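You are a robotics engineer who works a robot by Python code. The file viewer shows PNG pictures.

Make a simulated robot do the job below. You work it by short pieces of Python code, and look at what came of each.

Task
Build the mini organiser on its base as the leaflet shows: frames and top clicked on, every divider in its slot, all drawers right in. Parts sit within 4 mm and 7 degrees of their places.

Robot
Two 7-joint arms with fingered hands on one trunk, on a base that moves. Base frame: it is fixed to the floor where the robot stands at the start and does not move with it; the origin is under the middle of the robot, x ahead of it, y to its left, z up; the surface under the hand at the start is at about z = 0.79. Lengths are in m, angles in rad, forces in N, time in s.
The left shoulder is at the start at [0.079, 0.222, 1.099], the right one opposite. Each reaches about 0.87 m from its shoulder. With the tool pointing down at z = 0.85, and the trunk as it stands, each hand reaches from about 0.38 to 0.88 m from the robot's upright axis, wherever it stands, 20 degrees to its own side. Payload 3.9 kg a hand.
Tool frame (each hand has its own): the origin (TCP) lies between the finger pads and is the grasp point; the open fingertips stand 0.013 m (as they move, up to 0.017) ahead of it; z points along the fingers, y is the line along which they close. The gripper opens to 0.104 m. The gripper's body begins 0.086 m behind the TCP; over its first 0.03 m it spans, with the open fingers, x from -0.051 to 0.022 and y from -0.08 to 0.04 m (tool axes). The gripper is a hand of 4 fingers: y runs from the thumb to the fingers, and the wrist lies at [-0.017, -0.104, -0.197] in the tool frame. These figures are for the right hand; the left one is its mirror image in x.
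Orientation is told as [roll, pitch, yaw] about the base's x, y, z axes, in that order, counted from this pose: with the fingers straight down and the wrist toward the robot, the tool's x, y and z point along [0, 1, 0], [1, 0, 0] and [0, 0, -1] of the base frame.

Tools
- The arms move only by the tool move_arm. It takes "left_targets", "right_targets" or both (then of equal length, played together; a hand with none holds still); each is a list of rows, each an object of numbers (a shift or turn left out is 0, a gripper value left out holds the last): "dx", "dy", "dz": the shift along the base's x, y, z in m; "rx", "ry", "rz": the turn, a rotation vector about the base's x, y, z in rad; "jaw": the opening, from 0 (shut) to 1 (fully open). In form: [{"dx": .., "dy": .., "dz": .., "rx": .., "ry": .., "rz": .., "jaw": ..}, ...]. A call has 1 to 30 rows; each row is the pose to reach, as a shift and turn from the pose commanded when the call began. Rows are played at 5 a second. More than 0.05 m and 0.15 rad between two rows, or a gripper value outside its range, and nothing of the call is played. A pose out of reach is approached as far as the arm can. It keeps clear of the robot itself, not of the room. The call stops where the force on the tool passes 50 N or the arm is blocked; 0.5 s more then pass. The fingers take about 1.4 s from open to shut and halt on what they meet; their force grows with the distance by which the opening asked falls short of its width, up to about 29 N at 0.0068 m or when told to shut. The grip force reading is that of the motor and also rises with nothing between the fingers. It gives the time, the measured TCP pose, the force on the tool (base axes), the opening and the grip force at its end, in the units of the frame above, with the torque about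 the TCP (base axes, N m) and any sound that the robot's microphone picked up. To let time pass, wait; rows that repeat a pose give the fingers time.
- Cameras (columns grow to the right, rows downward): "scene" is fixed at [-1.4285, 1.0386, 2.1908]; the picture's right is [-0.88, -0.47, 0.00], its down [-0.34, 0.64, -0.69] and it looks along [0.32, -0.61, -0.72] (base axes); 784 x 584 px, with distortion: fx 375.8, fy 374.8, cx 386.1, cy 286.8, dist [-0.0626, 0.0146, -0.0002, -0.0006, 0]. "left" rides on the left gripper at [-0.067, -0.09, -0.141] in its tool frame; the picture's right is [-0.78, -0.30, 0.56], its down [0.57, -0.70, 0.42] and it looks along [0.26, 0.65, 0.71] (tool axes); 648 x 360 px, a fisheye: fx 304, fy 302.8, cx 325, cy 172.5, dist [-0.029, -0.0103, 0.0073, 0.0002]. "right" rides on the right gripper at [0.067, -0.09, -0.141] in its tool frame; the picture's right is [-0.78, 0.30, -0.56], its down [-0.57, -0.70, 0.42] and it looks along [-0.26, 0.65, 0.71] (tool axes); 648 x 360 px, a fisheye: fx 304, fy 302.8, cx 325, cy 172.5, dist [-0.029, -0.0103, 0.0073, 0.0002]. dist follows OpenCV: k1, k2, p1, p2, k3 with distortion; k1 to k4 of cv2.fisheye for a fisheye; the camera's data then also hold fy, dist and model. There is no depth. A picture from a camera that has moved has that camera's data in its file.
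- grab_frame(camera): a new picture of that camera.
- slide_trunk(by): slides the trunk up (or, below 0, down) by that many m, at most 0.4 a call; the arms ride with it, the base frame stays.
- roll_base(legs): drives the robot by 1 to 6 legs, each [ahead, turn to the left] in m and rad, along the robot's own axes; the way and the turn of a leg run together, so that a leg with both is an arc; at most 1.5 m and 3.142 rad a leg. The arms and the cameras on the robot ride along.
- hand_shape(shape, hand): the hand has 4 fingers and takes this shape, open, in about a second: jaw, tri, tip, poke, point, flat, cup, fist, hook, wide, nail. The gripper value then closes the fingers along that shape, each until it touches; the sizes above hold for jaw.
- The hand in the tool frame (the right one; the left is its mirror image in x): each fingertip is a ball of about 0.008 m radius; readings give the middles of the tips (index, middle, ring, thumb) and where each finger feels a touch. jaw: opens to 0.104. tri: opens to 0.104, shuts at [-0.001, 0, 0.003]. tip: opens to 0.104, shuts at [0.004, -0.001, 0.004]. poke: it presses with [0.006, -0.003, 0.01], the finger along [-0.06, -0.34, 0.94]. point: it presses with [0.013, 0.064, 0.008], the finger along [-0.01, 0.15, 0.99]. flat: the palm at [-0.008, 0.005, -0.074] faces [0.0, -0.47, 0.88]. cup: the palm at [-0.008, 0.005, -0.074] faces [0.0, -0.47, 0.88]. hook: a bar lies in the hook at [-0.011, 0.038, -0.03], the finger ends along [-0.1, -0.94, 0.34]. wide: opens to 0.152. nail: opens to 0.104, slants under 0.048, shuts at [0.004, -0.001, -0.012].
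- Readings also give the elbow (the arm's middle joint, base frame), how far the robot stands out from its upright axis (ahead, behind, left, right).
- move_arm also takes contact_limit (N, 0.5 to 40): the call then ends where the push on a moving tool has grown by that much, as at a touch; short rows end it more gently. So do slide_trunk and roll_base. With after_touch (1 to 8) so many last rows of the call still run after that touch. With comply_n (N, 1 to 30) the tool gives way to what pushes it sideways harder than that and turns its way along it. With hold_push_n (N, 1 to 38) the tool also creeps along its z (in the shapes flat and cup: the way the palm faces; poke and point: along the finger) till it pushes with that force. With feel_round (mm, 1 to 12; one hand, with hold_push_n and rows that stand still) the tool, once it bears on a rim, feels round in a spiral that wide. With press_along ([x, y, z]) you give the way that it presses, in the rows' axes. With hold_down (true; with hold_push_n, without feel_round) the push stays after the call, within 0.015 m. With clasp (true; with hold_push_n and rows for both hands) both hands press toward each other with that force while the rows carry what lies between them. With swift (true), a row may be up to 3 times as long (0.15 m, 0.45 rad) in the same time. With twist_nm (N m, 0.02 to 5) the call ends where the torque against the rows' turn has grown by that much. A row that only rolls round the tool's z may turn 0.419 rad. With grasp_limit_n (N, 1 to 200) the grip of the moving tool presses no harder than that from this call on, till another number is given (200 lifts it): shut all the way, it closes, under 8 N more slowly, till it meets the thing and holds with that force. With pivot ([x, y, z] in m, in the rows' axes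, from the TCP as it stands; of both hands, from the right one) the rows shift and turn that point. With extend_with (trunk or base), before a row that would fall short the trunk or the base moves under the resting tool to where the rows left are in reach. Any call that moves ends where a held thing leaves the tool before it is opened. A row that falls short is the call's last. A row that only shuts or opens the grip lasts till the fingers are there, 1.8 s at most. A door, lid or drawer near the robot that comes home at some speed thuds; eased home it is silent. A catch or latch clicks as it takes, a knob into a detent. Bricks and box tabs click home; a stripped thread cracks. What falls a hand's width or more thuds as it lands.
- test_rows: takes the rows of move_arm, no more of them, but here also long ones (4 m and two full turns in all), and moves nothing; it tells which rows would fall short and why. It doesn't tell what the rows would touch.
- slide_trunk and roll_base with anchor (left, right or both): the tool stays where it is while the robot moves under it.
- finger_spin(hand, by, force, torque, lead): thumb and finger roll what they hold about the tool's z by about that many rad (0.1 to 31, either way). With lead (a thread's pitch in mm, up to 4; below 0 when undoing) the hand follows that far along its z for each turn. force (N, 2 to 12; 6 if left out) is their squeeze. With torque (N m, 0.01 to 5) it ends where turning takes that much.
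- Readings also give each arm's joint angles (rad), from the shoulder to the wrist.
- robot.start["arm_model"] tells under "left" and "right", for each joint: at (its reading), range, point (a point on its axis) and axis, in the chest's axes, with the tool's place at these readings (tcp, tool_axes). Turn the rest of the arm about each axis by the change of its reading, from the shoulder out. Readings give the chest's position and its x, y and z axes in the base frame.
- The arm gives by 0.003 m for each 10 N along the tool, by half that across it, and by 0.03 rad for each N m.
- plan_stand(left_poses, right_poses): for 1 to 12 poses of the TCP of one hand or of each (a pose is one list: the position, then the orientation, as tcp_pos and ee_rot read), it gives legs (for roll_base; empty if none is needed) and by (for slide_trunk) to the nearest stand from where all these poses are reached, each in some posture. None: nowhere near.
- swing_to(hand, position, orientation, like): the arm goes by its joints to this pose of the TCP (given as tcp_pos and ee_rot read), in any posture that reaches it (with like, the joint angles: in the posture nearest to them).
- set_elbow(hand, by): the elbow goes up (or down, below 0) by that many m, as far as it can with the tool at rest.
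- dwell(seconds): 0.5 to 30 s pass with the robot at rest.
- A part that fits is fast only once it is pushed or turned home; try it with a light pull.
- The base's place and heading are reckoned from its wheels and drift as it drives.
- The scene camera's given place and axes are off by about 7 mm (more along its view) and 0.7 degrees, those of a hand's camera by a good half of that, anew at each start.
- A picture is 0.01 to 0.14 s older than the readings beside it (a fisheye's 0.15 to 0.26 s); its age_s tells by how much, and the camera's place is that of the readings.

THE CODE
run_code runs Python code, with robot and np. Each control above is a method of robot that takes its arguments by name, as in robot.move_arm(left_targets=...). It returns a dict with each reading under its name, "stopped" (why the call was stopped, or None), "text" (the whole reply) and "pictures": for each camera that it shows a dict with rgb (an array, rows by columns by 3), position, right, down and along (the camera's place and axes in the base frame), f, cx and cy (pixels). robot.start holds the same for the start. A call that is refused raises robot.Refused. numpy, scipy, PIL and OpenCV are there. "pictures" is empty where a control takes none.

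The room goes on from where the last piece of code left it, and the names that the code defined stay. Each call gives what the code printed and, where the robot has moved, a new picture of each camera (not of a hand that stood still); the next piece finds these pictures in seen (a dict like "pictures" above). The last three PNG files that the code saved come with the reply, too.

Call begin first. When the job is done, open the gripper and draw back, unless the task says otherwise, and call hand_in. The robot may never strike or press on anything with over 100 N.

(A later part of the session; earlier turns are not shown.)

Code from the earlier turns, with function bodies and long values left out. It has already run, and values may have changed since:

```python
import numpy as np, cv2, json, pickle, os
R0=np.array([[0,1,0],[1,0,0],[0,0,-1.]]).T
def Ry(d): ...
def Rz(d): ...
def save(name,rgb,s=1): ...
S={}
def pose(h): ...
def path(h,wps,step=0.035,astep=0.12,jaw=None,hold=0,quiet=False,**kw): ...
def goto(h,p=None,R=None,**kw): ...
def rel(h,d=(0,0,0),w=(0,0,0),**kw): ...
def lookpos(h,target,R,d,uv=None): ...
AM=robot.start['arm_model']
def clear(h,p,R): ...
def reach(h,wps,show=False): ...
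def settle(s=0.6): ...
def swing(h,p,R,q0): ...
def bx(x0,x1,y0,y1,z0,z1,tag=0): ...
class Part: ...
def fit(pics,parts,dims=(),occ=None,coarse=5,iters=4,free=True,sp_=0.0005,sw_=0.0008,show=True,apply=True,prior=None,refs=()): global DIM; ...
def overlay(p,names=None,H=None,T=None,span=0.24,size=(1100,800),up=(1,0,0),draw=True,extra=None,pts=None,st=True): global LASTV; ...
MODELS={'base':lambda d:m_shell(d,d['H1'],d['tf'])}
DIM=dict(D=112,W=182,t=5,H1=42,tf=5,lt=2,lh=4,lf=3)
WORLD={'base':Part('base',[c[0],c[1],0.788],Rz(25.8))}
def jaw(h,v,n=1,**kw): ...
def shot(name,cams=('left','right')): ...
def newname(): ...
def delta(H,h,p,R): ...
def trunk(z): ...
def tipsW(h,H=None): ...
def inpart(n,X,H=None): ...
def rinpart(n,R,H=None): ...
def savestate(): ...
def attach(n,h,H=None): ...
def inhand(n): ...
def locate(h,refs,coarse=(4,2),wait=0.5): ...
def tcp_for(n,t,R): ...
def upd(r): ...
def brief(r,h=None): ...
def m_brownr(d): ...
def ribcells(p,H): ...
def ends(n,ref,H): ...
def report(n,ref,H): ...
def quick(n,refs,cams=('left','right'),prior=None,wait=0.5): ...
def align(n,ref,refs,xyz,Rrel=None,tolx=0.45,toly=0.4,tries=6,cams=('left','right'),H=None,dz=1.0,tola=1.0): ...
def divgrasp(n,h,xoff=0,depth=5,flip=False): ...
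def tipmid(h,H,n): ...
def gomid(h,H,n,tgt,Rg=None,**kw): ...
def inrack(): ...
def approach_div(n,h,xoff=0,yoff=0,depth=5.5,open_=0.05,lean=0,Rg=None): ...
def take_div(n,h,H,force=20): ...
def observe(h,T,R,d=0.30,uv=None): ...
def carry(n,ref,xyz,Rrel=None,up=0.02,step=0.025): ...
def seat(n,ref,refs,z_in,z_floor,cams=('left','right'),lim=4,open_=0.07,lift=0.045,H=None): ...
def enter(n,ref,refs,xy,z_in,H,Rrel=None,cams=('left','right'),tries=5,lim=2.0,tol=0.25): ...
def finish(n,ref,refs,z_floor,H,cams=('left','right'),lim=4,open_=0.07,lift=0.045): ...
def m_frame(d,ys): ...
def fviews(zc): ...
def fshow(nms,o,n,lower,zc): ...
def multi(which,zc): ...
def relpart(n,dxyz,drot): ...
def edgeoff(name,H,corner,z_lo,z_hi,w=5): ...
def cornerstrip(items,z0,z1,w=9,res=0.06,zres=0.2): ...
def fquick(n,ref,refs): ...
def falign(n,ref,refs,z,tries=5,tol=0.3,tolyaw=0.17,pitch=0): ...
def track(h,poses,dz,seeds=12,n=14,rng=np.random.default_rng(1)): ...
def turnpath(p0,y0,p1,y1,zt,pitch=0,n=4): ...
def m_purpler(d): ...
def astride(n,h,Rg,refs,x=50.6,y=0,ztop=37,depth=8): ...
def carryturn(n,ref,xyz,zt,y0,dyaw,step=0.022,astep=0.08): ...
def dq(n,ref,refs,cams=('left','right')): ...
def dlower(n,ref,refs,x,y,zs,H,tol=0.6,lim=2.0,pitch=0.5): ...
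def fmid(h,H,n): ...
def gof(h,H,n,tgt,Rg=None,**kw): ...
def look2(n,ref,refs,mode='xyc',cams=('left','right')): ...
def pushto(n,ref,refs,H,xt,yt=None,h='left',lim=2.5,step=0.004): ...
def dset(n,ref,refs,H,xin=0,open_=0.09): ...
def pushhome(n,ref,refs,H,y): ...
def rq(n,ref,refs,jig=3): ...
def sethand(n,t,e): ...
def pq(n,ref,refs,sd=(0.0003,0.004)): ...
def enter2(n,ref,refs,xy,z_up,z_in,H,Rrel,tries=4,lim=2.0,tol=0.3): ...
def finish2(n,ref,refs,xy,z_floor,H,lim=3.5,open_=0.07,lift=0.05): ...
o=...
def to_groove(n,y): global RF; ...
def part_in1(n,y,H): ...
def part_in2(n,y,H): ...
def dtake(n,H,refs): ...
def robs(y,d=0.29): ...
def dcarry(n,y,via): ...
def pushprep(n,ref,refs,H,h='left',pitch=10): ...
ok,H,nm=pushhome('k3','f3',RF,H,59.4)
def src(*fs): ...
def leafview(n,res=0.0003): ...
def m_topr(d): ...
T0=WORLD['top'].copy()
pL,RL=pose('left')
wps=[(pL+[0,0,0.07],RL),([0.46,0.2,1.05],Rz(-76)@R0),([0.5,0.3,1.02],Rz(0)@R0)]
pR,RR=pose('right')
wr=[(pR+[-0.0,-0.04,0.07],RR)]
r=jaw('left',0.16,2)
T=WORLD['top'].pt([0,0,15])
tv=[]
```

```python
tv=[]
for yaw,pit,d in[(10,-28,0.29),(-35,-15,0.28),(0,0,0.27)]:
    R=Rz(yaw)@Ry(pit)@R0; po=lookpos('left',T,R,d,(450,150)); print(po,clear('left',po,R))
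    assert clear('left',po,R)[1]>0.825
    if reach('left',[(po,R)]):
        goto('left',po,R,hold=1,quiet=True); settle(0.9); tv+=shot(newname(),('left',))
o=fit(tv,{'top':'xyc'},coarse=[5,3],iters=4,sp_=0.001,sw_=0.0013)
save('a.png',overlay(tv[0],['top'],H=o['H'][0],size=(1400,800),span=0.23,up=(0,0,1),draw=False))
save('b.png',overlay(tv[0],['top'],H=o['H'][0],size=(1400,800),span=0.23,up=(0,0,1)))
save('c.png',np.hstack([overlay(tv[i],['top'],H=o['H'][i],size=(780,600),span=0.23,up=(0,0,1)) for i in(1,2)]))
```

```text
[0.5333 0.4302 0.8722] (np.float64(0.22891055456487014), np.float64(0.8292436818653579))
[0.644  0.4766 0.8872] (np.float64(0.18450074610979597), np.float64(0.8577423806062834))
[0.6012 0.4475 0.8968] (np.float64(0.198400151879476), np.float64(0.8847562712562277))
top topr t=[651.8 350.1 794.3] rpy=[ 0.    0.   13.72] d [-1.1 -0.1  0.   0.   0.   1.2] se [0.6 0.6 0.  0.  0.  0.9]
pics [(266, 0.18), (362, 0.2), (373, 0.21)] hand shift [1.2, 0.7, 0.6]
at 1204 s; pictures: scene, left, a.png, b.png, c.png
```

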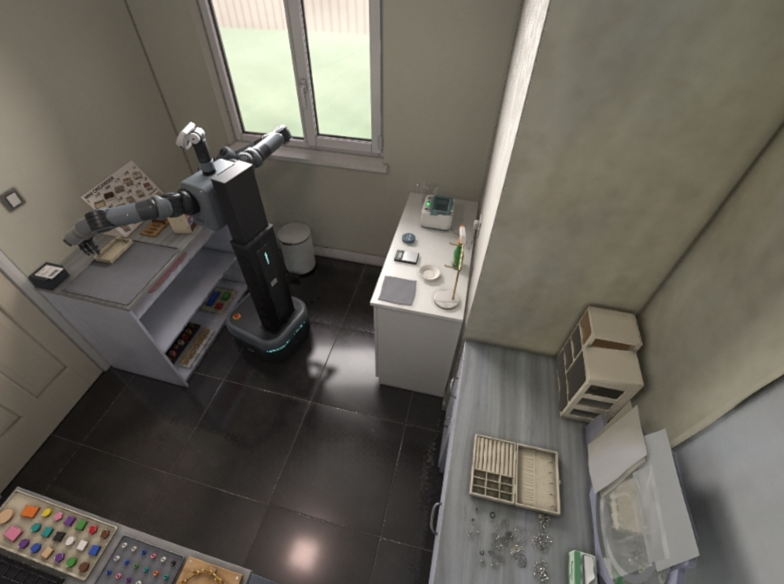

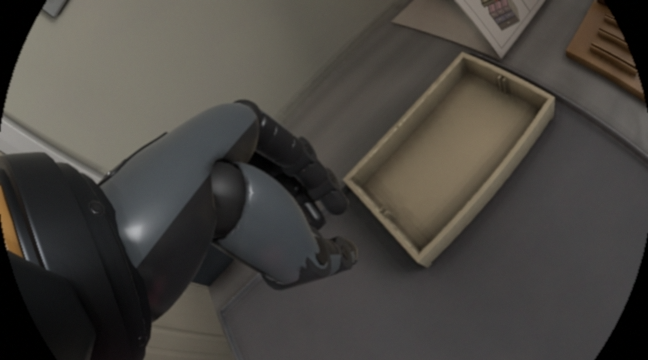

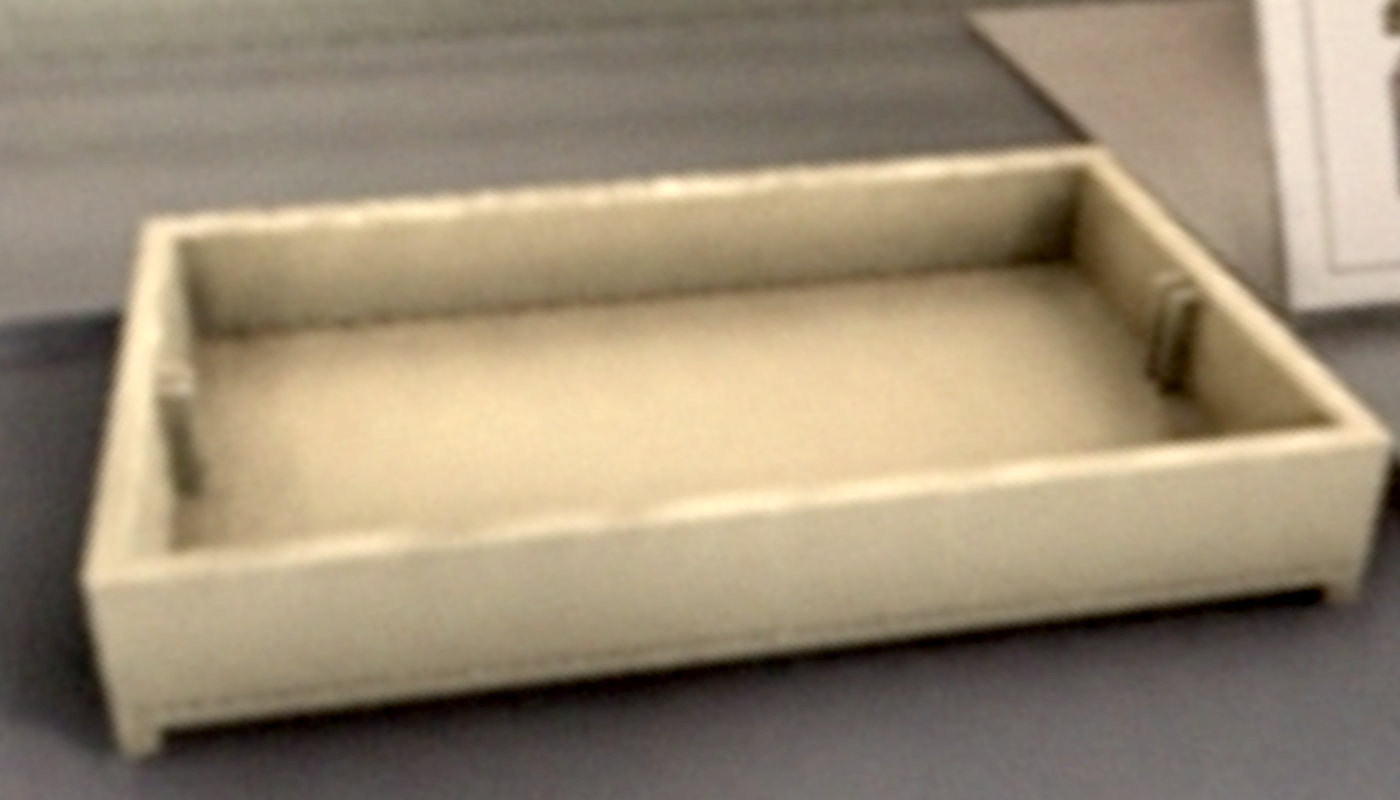

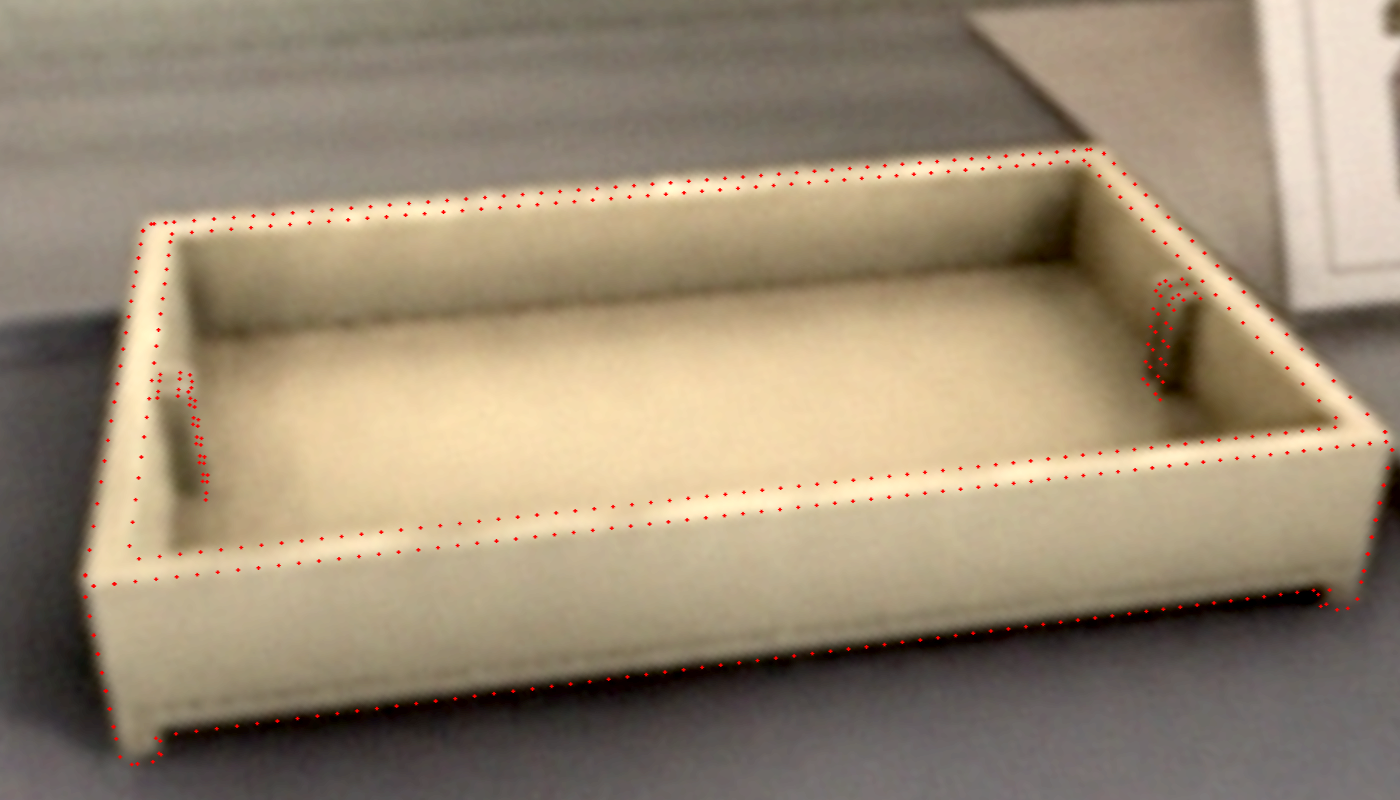

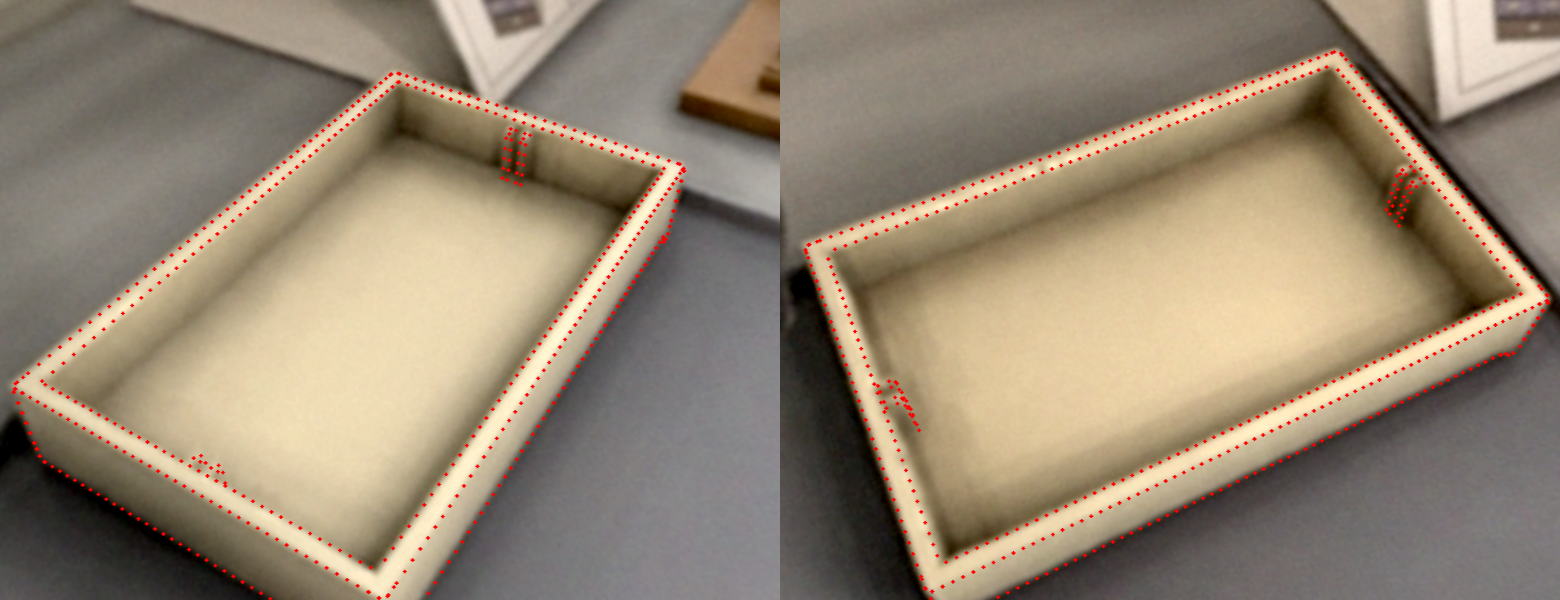

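```python
o=fit(tv+['tp0','tp1'],{'top':'xyzc'},dims=('H5','t5','tc','trp','trz'),coarse=[2],iters=4,sp_=0.001,sw_=0.0013,occ=['top'],apply=False)
o=fit(tv,{'top':'xyzc'},dims=('H5','t5','tc','trp','trz'),coarse=[2],iters=4,sp_=0.001,sw_=0.0013,occ=['top'],apply=False)
import linecache
ks=sorted([k for k in linecache.cache if k.startswith('code')],key=lambda s:int(s[4:]))
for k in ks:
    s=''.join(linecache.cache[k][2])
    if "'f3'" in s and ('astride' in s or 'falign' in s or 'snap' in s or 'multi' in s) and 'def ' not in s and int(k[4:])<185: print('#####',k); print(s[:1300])
```

```text
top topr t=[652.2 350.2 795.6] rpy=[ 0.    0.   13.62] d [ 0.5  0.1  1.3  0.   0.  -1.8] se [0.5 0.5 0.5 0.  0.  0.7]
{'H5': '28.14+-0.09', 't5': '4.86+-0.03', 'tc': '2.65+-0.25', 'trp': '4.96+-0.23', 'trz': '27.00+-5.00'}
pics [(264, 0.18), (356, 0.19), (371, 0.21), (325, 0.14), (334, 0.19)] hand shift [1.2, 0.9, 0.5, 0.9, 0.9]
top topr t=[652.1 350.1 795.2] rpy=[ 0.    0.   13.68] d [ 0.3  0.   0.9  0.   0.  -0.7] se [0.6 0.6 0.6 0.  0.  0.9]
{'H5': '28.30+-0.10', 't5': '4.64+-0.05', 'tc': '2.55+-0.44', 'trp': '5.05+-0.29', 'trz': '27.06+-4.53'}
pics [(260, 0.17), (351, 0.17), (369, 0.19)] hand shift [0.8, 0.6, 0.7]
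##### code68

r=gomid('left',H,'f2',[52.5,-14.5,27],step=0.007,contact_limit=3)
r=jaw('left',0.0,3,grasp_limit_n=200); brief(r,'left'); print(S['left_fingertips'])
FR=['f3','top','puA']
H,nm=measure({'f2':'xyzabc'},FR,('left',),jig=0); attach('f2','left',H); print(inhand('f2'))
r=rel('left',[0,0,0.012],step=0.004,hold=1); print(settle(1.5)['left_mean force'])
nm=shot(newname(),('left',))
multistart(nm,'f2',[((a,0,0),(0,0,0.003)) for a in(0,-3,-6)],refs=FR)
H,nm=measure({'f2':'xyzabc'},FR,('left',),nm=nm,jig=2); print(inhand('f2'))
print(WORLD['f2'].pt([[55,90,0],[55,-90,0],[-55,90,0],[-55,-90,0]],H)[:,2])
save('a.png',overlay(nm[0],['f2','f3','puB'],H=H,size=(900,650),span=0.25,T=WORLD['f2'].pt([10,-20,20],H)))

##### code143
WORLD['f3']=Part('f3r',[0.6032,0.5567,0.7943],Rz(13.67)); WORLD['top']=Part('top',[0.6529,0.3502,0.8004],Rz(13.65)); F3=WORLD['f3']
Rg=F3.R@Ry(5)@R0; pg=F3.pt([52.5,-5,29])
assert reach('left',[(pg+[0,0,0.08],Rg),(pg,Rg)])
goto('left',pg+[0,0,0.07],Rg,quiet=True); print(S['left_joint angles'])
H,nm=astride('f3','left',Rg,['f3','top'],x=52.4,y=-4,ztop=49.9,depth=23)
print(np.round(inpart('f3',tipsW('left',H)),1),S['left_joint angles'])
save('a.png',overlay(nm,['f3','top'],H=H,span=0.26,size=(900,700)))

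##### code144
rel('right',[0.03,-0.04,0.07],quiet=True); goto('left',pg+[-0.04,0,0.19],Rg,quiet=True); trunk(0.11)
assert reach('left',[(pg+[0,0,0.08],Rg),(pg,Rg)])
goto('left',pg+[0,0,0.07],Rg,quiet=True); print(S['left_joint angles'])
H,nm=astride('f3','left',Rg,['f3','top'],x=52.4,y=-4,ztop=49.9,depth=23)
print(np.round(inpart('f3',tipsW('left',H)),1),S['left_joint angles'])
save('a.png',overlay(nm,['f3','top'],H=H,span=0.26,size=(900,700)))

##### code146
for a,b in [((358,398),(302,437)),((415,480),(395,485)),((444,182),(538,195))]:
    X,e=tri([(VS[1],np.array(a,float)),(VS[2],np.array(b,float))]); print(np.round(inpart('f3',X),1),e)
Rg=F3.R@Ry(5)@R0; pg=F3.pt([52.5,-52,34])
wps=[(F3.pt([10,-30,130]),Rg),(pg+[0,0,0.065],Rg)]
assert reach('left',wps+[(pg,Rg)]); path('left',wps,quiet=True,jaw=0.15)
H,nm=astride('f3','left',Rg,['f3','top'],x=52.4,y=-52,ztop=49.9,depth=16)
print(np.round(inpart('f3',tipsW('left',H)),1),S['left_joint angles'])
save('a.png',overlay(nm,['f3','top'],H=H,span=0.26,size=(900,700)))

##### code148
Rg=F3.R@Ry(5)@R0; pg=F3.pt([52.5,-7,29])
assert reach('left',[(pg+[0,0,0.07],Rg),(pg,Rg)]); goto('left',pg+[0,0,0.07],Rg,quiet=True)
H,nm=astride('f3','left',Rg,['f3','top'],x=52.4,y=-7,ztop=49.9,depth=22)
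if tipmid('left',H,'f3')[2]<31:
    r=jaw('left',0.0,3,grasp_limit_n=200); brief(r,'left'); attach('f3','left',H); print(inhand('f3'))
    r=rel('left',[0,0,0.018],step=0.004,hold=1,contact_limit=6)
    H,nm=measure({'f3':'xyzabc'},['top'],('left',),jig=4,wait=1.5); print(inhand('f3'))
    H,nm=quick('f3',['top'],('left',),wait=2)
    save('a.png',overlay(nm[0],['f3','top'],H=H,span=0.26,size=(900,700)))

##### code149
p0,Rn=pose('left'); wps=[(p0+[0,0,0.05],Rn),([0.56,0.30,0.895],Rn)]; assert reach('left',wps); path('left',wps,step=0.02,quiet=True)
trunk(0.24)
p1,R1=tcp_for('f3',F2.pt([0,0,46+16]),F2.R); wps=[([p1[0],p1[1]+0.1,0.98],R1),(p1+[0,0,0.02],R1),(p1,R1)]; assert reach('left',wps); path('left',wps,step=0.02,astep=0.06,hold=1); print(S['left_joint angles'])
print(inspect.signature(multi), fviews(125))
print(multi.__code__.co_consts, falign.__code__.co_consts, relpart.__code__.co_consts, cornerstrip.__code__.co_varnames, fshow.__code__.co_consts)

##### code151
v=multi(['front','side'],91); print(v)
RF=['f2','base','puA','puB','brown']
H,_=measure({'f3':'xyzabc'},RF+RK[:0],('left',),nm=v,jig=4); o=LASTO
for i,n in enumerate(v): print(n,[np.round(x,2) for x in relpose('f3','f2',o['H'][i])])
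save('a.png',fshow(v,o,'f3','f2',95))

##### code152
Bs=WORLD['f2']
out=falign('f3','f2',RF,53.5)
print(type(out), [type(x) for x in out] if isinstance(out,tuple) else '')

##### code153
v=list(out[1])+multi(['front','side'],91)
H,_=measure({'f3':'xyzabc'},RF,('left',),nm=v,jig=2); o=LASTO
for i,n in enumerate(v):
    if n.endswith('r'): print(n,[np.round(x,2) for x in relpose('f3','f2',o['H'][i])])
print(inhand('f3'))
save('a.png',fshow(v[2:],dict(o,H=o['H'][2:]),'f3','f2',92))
at 1204 s; pictures: none, as the robot has not moved
```

```python
o=fit(tv+['tp0','tp1'],{'top':'xyzc'},dims=('H5',),coarse=[2],iters=4,sp_=0.001,sw_=0.0013,occ=['top'])
DIM['trz']=DIM['H5']-1.5
TP=WORLD['top']; Rg=TP.R@R0
wps=[(TP.pt([-20,20,130]),Rg)]
assert reach('left',wps+[(TP.pt([0,0,20]),Rg)]); path('left',wps,hold=1)
r=upd(robot.hand_shape(shape='wide',hand='left')); print(r['left_finger_gap'],r['left_fingertips'])
for v in (0.85,0.72,0.62,0.85):
    jaw('left',v,2); settle(0.5); print(v,S['left_finger_gap'],S['left_fingertips'])
    if v==0.72: nm=shot(newname())
save('a.png',overlay(nm[1],['top'],T=pose('left')[0]+[0,0,0.03],span=0.35,up=(0,0,1),size=(900,700),draw=False))
```

```text
top topr t=[652.2 350.2 795.7] rpy=[ 0.    0.   13.61] d [ 0.4  0.1  1.4  0.   0.  -2. ] se [0.5 0.5 0.5 0.  0.  0.7]
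{'H5': '28.08+-0.09'}
pics [(265, 0.17), (362, 0.2), (371, 0.22), (332, 0.14), (338, 0.2)] hand shift [1.3, 0.7, 0.5, 0.8, 0.9]
left hand would fall short: row 1, 2 (row 1: joint 3, 7 at its end (1 is at the shoulder); short by 0.071 m and 0.192 rad; another posture of the arm reaches the last pose; with extend_with the robot looks for a place from which the rows are in reach)
left 
Traceback (most recent call last):
  File "code199", line 5, in <module>
    assert reach('left',wps+[(TP.pt([0,0,20]),Rg)]); path('left',wps,hold=1)
           ~~~~~^^^^^^^^^^^^^^^^^^^^^^^^^^^^^^^^^^^
AssertionError
at 1204 s; pictures: scene
```

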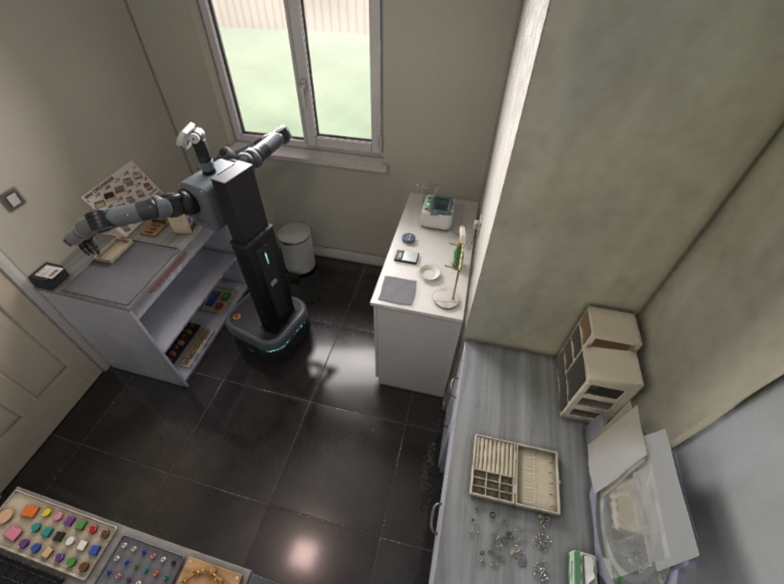

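```python
print(S['left_joint angles'],AM['left']['range'])
F3=WORLD['f3']
pick=[(TP.pt([0,0,130]),TP.R@R0),(TP.pt([0,0,18]),TP.R@R0),(TP.pt([0,0,90]),TP.R@R0),([0.56,0.28,0.9],Rz(20)@R0)]
for dz in(0.05,0.1,0.15):
    print(dz,[(r[0],np.round(r[1],1),np.round(r[2],1)) for r in track('left',pick,dz)[:3]])
plc=[([0.56,0.28,1.0],Rz(20)@R0),(F3.pt([0,100,110]),F3.R@R0),(F3.pt([0,0,100]),F3.R@R0),(F3.pt([0,0,62]),F3.R@R0)]
for dz in(0.15,0.2,0.25,0.3):
    print(dz,[(r[0],np.round(r[1],1),np.round(r[2],1)) for r in track('left',plc,dz)[:3]])
print(S['trunk travel left (down, up)'])
```

```text
[1.396, 1.578, -1.95, 1.41, -1.077, 0.372, 2.998] [[-1.15192, 2.96706], [-0.40143, 2.56563], [-2.56563, 2.56563], [0.03491, 2.51327], [-2.86234, 2.86234], [-2.00713, 2.00713], [-3.00197, 3.00197]]
0.05 [(np.float64(0.558), array([ 1.2,  1.4, -1.2,  1.5, -1.9,  0.9, -2.4]), array([ 1.2,  1.5, -1.3,  1.9, -2.1,  1.1, -1.9])), (np.float64(0.487), array([ 0.9,  1.3, -0.8,  1.5, -2. ,  1.1, -2.5]), array([ 1. ,  1.5, -1. ,  1.9, -2.1,  1.2, -2. ])), (np.float64(0.347), array([ 0.6,  1.1, -0.6,  1.8,  0.8, -1.2,  0.9]), array([ 0.5,  1.2, -0.6,  2.2,  0.6, -1.4,  1.3]))]
0.1 [(np.float64(0.578), array([ 1. ,  1.3, -1.1,  1.4, -2. ,  0.9, -2.4]), array([ 1.1,  1.4, -1.3,  1.9, -2.2,  1. , -1.8])), (np.float64(0.453), array([ 0.5,  0.8, -0.3,  1.7,  0.5, -1.3,  0.7]), array([ 0.2,  0.8, -0.4,  2.1,  0.3, -1.5,  1. ])), (np.float64(0.432), array([ 0.5,  0.2,  0.2,  1.6, -0. , -1.5,  0.1]), array([ 0.2,  0.3, -0.1,  2. , -0. , -1.6,  0.6]))]
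0.15 [(np.float64(0.519), array([ 0.8,  1.2, -0.8,  1.4, -2.1,  0.9, -2.5]), array([ 0.9,  1.3, -1.2,  1.8, -2.3,  1. , -1.8])), (np.float64(0.511), array([ 0.5,  0.1,  0.2,  1.5, -0.1, -1.4,  0.1]), array([ 0.1,  0.3, -0.2,  1.9, -0.1, -1.4,  0.6])), (np.float64(0.476), array([ 0.7,  1.2, -1. ,  1.7,  0.7, -0.9,  1.1]), array([ 0.5,  1.2, -1. ,  2. ,  0.4, -1.2,  1.5]))]
0.15 [(np.float64(0.322), array([ 0.6,  1.3, -0.5,  1.9, -2.3,  1.3, -2.1]), array([ 1.7,  0.5, -1.7,  1.7, -2. ,  1.4, -1. ])), (np.float64(0.096), array([ 0.3,  0.2, -0.1,  2. , -0.1, -1.7,  0.5]), array([ 0.2, -0.2, -0.8,  1.8, -0.6, -1.8,  1.1])), (np.float64(0.069), array([ 0.3,  1. , -0.4,  2.1,  0.5, -1.5,  1.1]), array([ 1.6,  0.6, -1.8,  2.1,  0.9, -1.5,  2.4]))]
0.2 [(np.float64(0.36), array([ 0.6,  1.3, -0.6,  1.9, -2.4,  1.2, -2.1]), array([ 1.6,  0.4, -1.8,  1.7, -2.1,  1.4, -1. ])), (np.float64(0.188), array([ 0.2,  0.2, -0.1,  2. , -0.1, -1.6,  0.5]), array([ 0.2, -0.1, -0.9,  1.7, -0.5, -1.8,  1.3])), (np.float64(0.15), array([ 0.8,  1.4, -1.2,  2.1,  0.6, -1.1,  1.6]), array([ 1.4,  0.5, -1.8,  2. ,  0.8, -1.6,  2.4]))]
0.25 [(np.float64(0.286), array([ 1.8,  1.2, -2.3,  1.8, -2.2,  0.7, -1.4]), array([ 1.6,  0.3, -1.9,  1.6, -2.1,  1.3, -0.9])), (np.float64(0.283), array([ 0.1,  0.3, -0.2,  1.9, -0.1, -1.4,  0.6]), array([ 0.2, -0. , -0.9,  1.6, -0.5, -1.7,  1.4])), (np.float64(0.182), array([ 0.2,  0.9, -0.6,  2. ,  0.3, -1.3,  1.2]), array([ 0.2,  0. , -1. ,  1.6, -0.4, -1.7,  1.4]))]
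0.3 [(np.float64(0.363), array([ 0.1,  0.7, -0.5,  1.9,  0.1, -1.3,  1. ]), array([ 0.2,  0. , -1. ,  1.5, -0.4, -1.6,  1.5])), (np.float64(0.299), array([ 0.8,  1.3, -1.1,  1.7, -2.5,  1. , -1.8]), array([ 1.5,  0.3, -1.9,  1.5, -2.3,  1.3, -0.9])), (np.float64(0.266), array([ 0.3,  1. , -0.8,  1.9,  0.3, -1.2,  1.4]), array([ 0.4,  0.2, -1.1,  1.6, -0.2, -1.6,  1.7]))]
[-0.643, 0.297]
at 1204 s; pictures: none, as the robot has not moved
```

```python
pL,RL=pose('left')
wps=[(pL+[-0.02,0,0.06],RL),([0.52,0.46,1.0],Rz(-15)@R0)]
if reach('left',wps):
    path('left',wps,hold=1); print(S['left_joint angles'])
    q=np.array(S['left_joint angles'])
    if not(q[5]<-0.6 and abs(q[6])<1.5 and q[2]>-1.0):
        swing('left',np.array([0.52,0.44,0.99]),Rz(5)@R0,[0.3,0.4,0.0,1.9,0.1,-1.5,0.4])
```

```text
t=1206.0 | l p=[520.0, 460.5, 998.4] rpy=[-0.1, -0.1, -14.8] F=[-0.7, 0.6, -0.1] gap=15.7 gf=0.1
[1.824, 1.97, -2.182, 1.662, -0.949, 0.644, 2.557]
plan [-0.07  1.15  0.2   2.09  0.96 -1.3   0.47] 0.0 0.42 [0.0834 0.4901 1.0749]
t=1210.0 | l p=[520.1, 439.1, 989.6] rpy=[-0.1, -0.1, 4.9] F=[0.1, 0.1, 0.0] gap=15.7 gf=0.1
[-0.079, 1.141, 0.206, 2.093, 0.958, -1.299, 0.468]
at 1210 s; pictures: scene, left
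```

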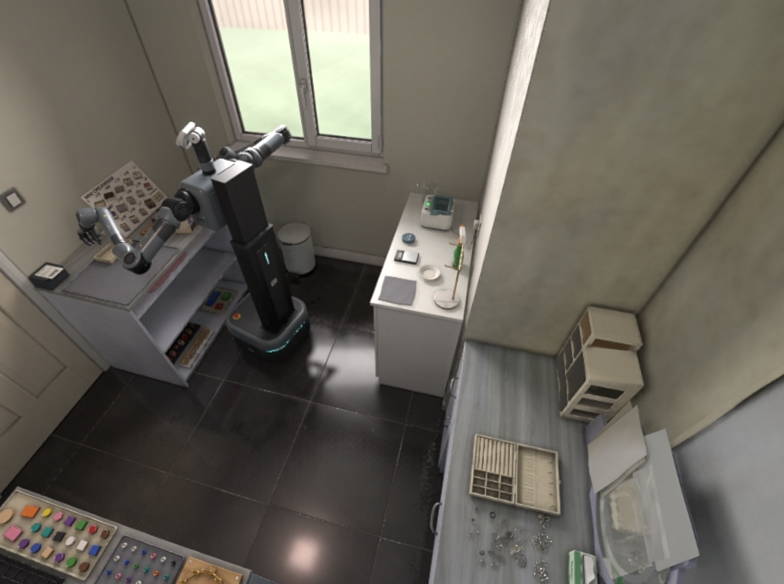

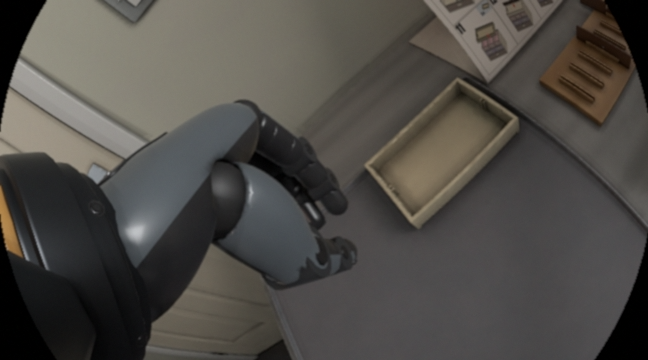

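```python
TP=WORLD['top']; Rg=TP.R@R0
wps=[(TP.pt([-20,20,130]),Rg)]
assert reach('left',wps+[(TP.pt([0,0,20]),Rg)]); print(clear('left',wps[0][0],Rg),clear('left',TP.pt([0,0,20]),Rg)); path('left',wps,hold=1); print(S['left_joint angles'])
r=upd(robot.hand_shape(shape='wide',hand='left')); print(r['left_finger_gap'],r['left_fingertips'])
for v in (0.85,0.72,0.62,0.85):
    jaw('left',v,2); settle(0.5); print(v,S['left_finger_gap'],S['left_fingertips'])
    if v==0.72: nm=shot(newname())
save('a.png',overlay(nm[1],['top'],T=pose('left')[0]+[0,0,0.03],span=0.35,up=(0,0,1),size=(900,700),draw=False))
```

```text
(np.float64(0.13016914908328342), np.float64(0.9137311921559409)) (np.float64(0.10609285129107898), np.float64(0.8037311921559409))
t=1211.6 | l p=[627.5, 364.4, 925.2] rpy=[0.3, 0.2, 13.7] F=[-0.5, -0.3, -0.7] gap=15.7 gf=0.1
[0.393, 0.958, -0.346, 1.792, 0.614, -1.293, 0.761]
0.1411 [[-0.015, 0.0813, -0.012], [0.0117, 0.0799, -0.0102], [0.0366, 0.0799, -0.0145], [-0.0004, -0.08, -0.0095]]
0.85 0.1293 [[-0.0143, 0.0711, -0.0055], [0.0111, 0.0726, -0.0044], [0.0365, 0.0717, -0.0075], [0.0002, -0.0732, -0.0048]]
0.72 0.1088 [[-0.0129, 0.0607, 0.0017], [0.0103, 0.0624, 0.0029], [0.0347, 0.0628, -0.0015], [-0.0007, -0.0631, 0.0003]]
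0.62 0.091 [[-0.0118, 0.0545, 0.0041], [0.0111, 0.0541, 0.0037], [0.034, 0.0556, 0.0001], [-0.0002, -0.0553, 0.002]]
0.85 0.1288 [[-0.0136, 0.0708, -0.0051], [0.011, 0.0721, -0.003], [0.0361, 0.0723, -0.0083], [0.0007, -0.0716, -0.0039]]
at 1220 s; pictures: scene, left, a.png
```

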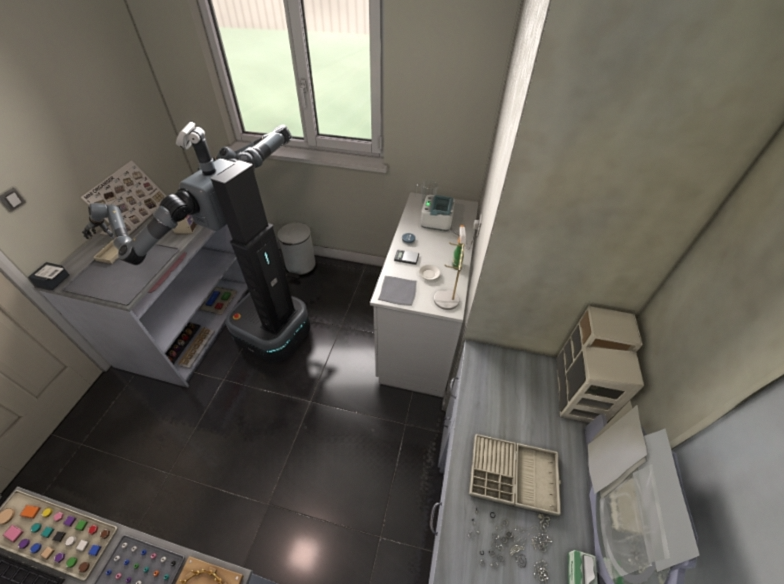

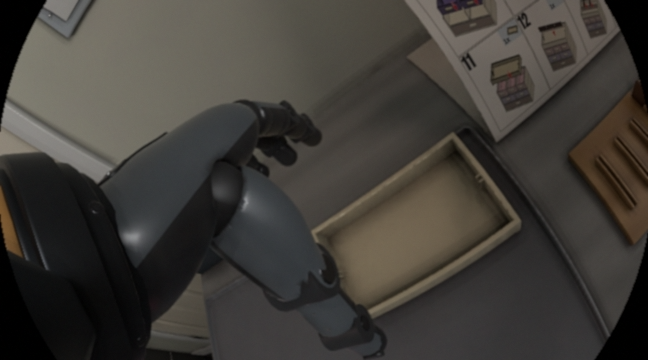

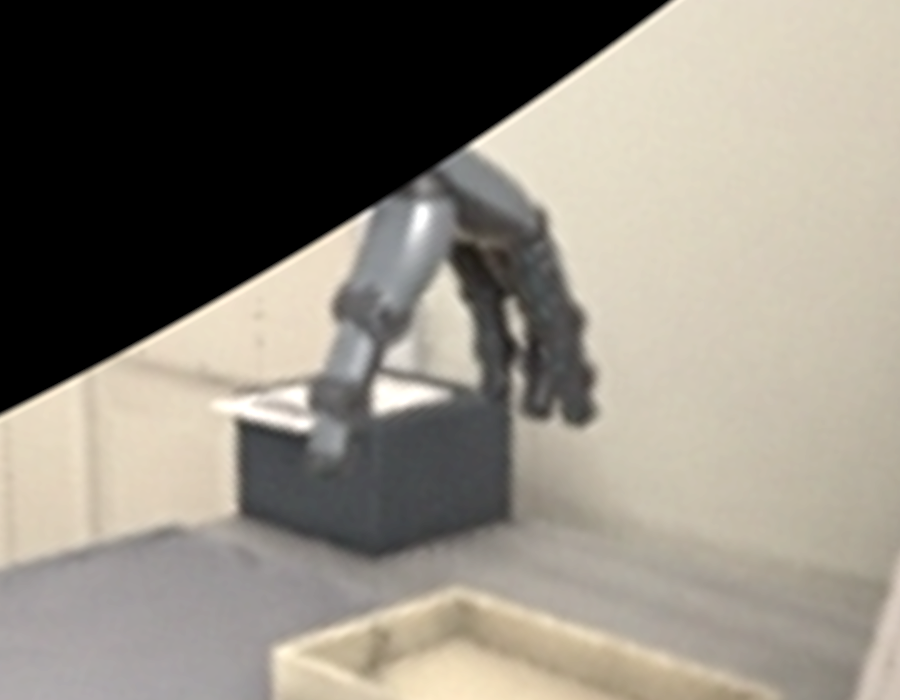

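```python
goto('left',TP.pt([0,-6,60]),Rg,step=0.02,hold=1,quiet=True); settle(0.8)
H,nm=locate('left',['top'])
d,w=delta(H,'left',TP.pt([0,-6,38]),Rg); rel('left',d,w,step=0.008,hold=1,contact_limit=2.5,quiet=True)
H,nm=locate('left',['top'],coarse=(2,)); print(inpart('top',H['left'][0]),np.round(inpart('top',tipsW('left',H)),1))
d,w=delta(H,'left',TP.pt([0,-6,19]),Rg); r=rel('left',d,w,step=0.005,hold=1,contact_limit=2.0)
H,nm=locate('left',['top'],coarse=(2,)); print(inpart('top',H['left'][0]),np.round(inpart('top',tipsW('left',H)),1),rinpart('top',H['left'][1]@R0.T))
n2=shot(newname())
save('a.png',np.hstack([overlay(nm,['top'],H=H,span=0.26,size=(780,600)),overlay(n2[1],['top'],span=0.26,up=(0,0,1),size=(780,600),draw=False)]))
```

```text
locate x338_l 316 rms 0.21 shift [1.  0.7 0.4] [ 0.05  0.17 -0.01] 275 275
locate x339_l 336 rms 0.20 shift [ 0.4 -0.1 -0.1] [0.08 0.17 0.05] 291 291
[ 0.4348 -7.5231 39.3816] [[ 71.2 -21.2  44.6]
 [ 72.6   3.   43.3]
 [ 72.7  28.5  47.8]
 [-71.2  -6.8  43.2]]
t=1226.2 | l p=[654.2, 345.0, 813.6] rpy=[-0.1, -0.2, 13.5] F=[0.0, -0.4, 0.1] gap=128.8 gf=0.1
locate x340_l 342 rms 0.20 shift [ 0.1 -0.6  0.6] [0.03 0.14 0.07] 318 318
[ 0.872  -6.3016 18.7192] [[ 71.7 -19.9  24. ]
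 [ 73.1   4.3  22.6]
 [ 73.2  29.8  27.1]
 [-70.7  -5.6  22.5]] [-0.0531 -0.1048 -0.012 ]
at 1227 s; pictures: scene, left, a.png
```

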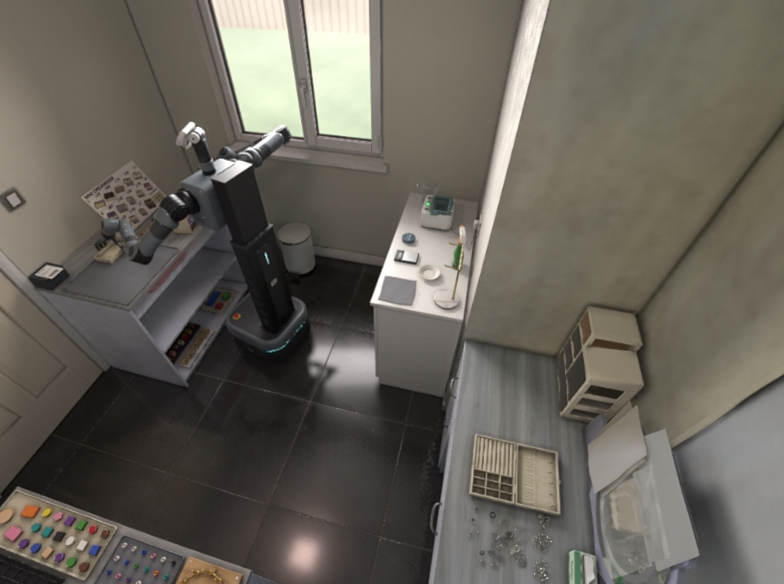

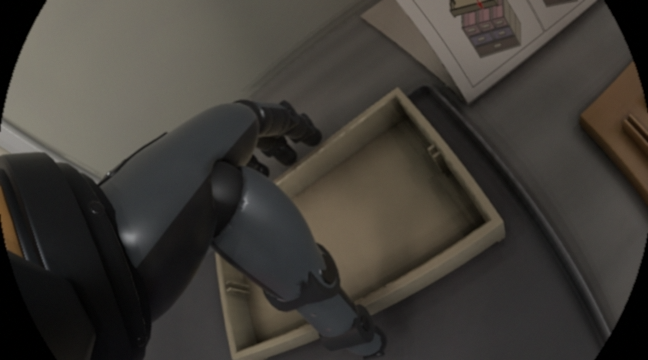

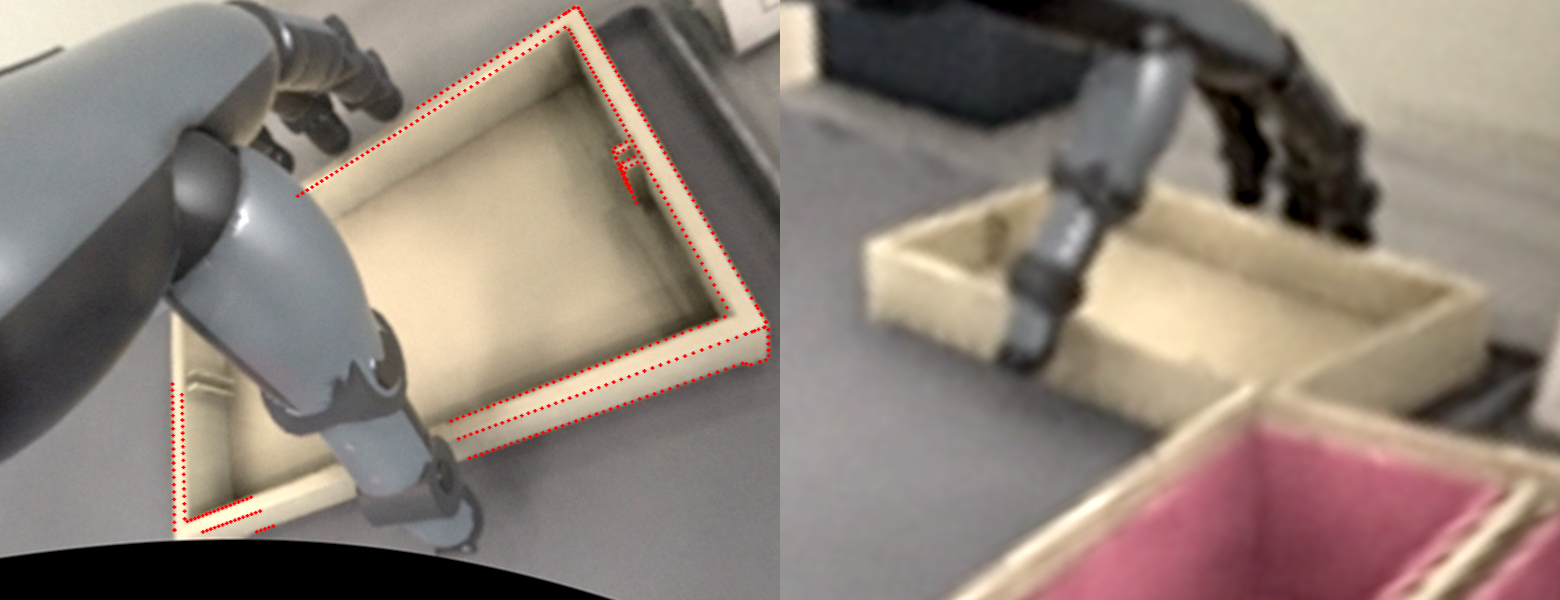

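```python
r=jaw('left',0.45,3,grasp_limit_n=16); brief(r,'left'); print(S['left_fingertips'])
attach('top','left',H); print(inhand('top'))
H,nm=quick('top',[],('left',),prior=[0.002]*3+[0.02]*3); print()
r=rel('left',[0,0,0.010],step=0.003,hold=1,contact_limit=6); print(settle(1.5)['left_mean force'])
H,nm=quick('top',[],('left',),prior=[0.002]*3+[0.02]*3); print()
H,nm=quick('top',[],('left',),prior=[0.002]*3+[0.02]*3,wait=3); print(); print(WORLD['top'],S['left_fingertips'])
n2=shot(newname())
save('a.png',np.hstack([overlay(nm[0],['top'],H=H,span=0.26,size=(780,600)),overlay(n2[1],['top'],span=0.26,up=(0,0,1),size=(780,600),draw=False)]))
```

```text
t=1228.2 | l p=[654.3, 344.5, 815.9] rpy=[-0.3, -0.3, 13.6] F=[-0.77, -0.13, 1.71] gap=105.9 gf=15.7 | touch [[-12, 54, -7], [11, 54, 5], [35, 53, 0], [0, -55, -7]]
[[-0.0126, 0.062, 0.0019], [0.0103, 0.0589, 0.0036], [0.0349, 0.0589, -0.0001], [0.0, -0.0635, -0.0001]]
t=[ 6.3 -0.9 18.7] R=[-179.9   -0.1   90. ]
x342_l [0.22] t=[ 6.8 -1.9 16.6] R=[180.    1.4  89.9]
t=1230.1 | l p=[654.3, 344.7, 823.8] rpy=[-0.1, -0.2, 13.5] F=[0.9, 0.6, -1.2] gap=96.7 gf=15.9 | touch [[-14, 56, -6], [12, 55, 4], [35, 54, 0], [-1, -55, -6]]
[0.0, 0.01, -1.42]
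x343_l [0.22] t=[ 7.4 -1.3 16.9] R=[-178.5    1.7   89.9]
x344_l [0.23] t=[ 7.7 -1.7 17.1] R=[-177.7    1.7   89.9]
topr@left t=[650.9 351.7 806.6] rpy=[ 2.28 -1.95 13.66] [[-0.0134, 0.0624, 0.0009], [0.0104, 0.0593, 0.0041], [0.0348, 0.0591, 0.0001], [0.0004, -0.0624, 0.0012]]
at 1235 s; pictures: scene, left, a.png
```

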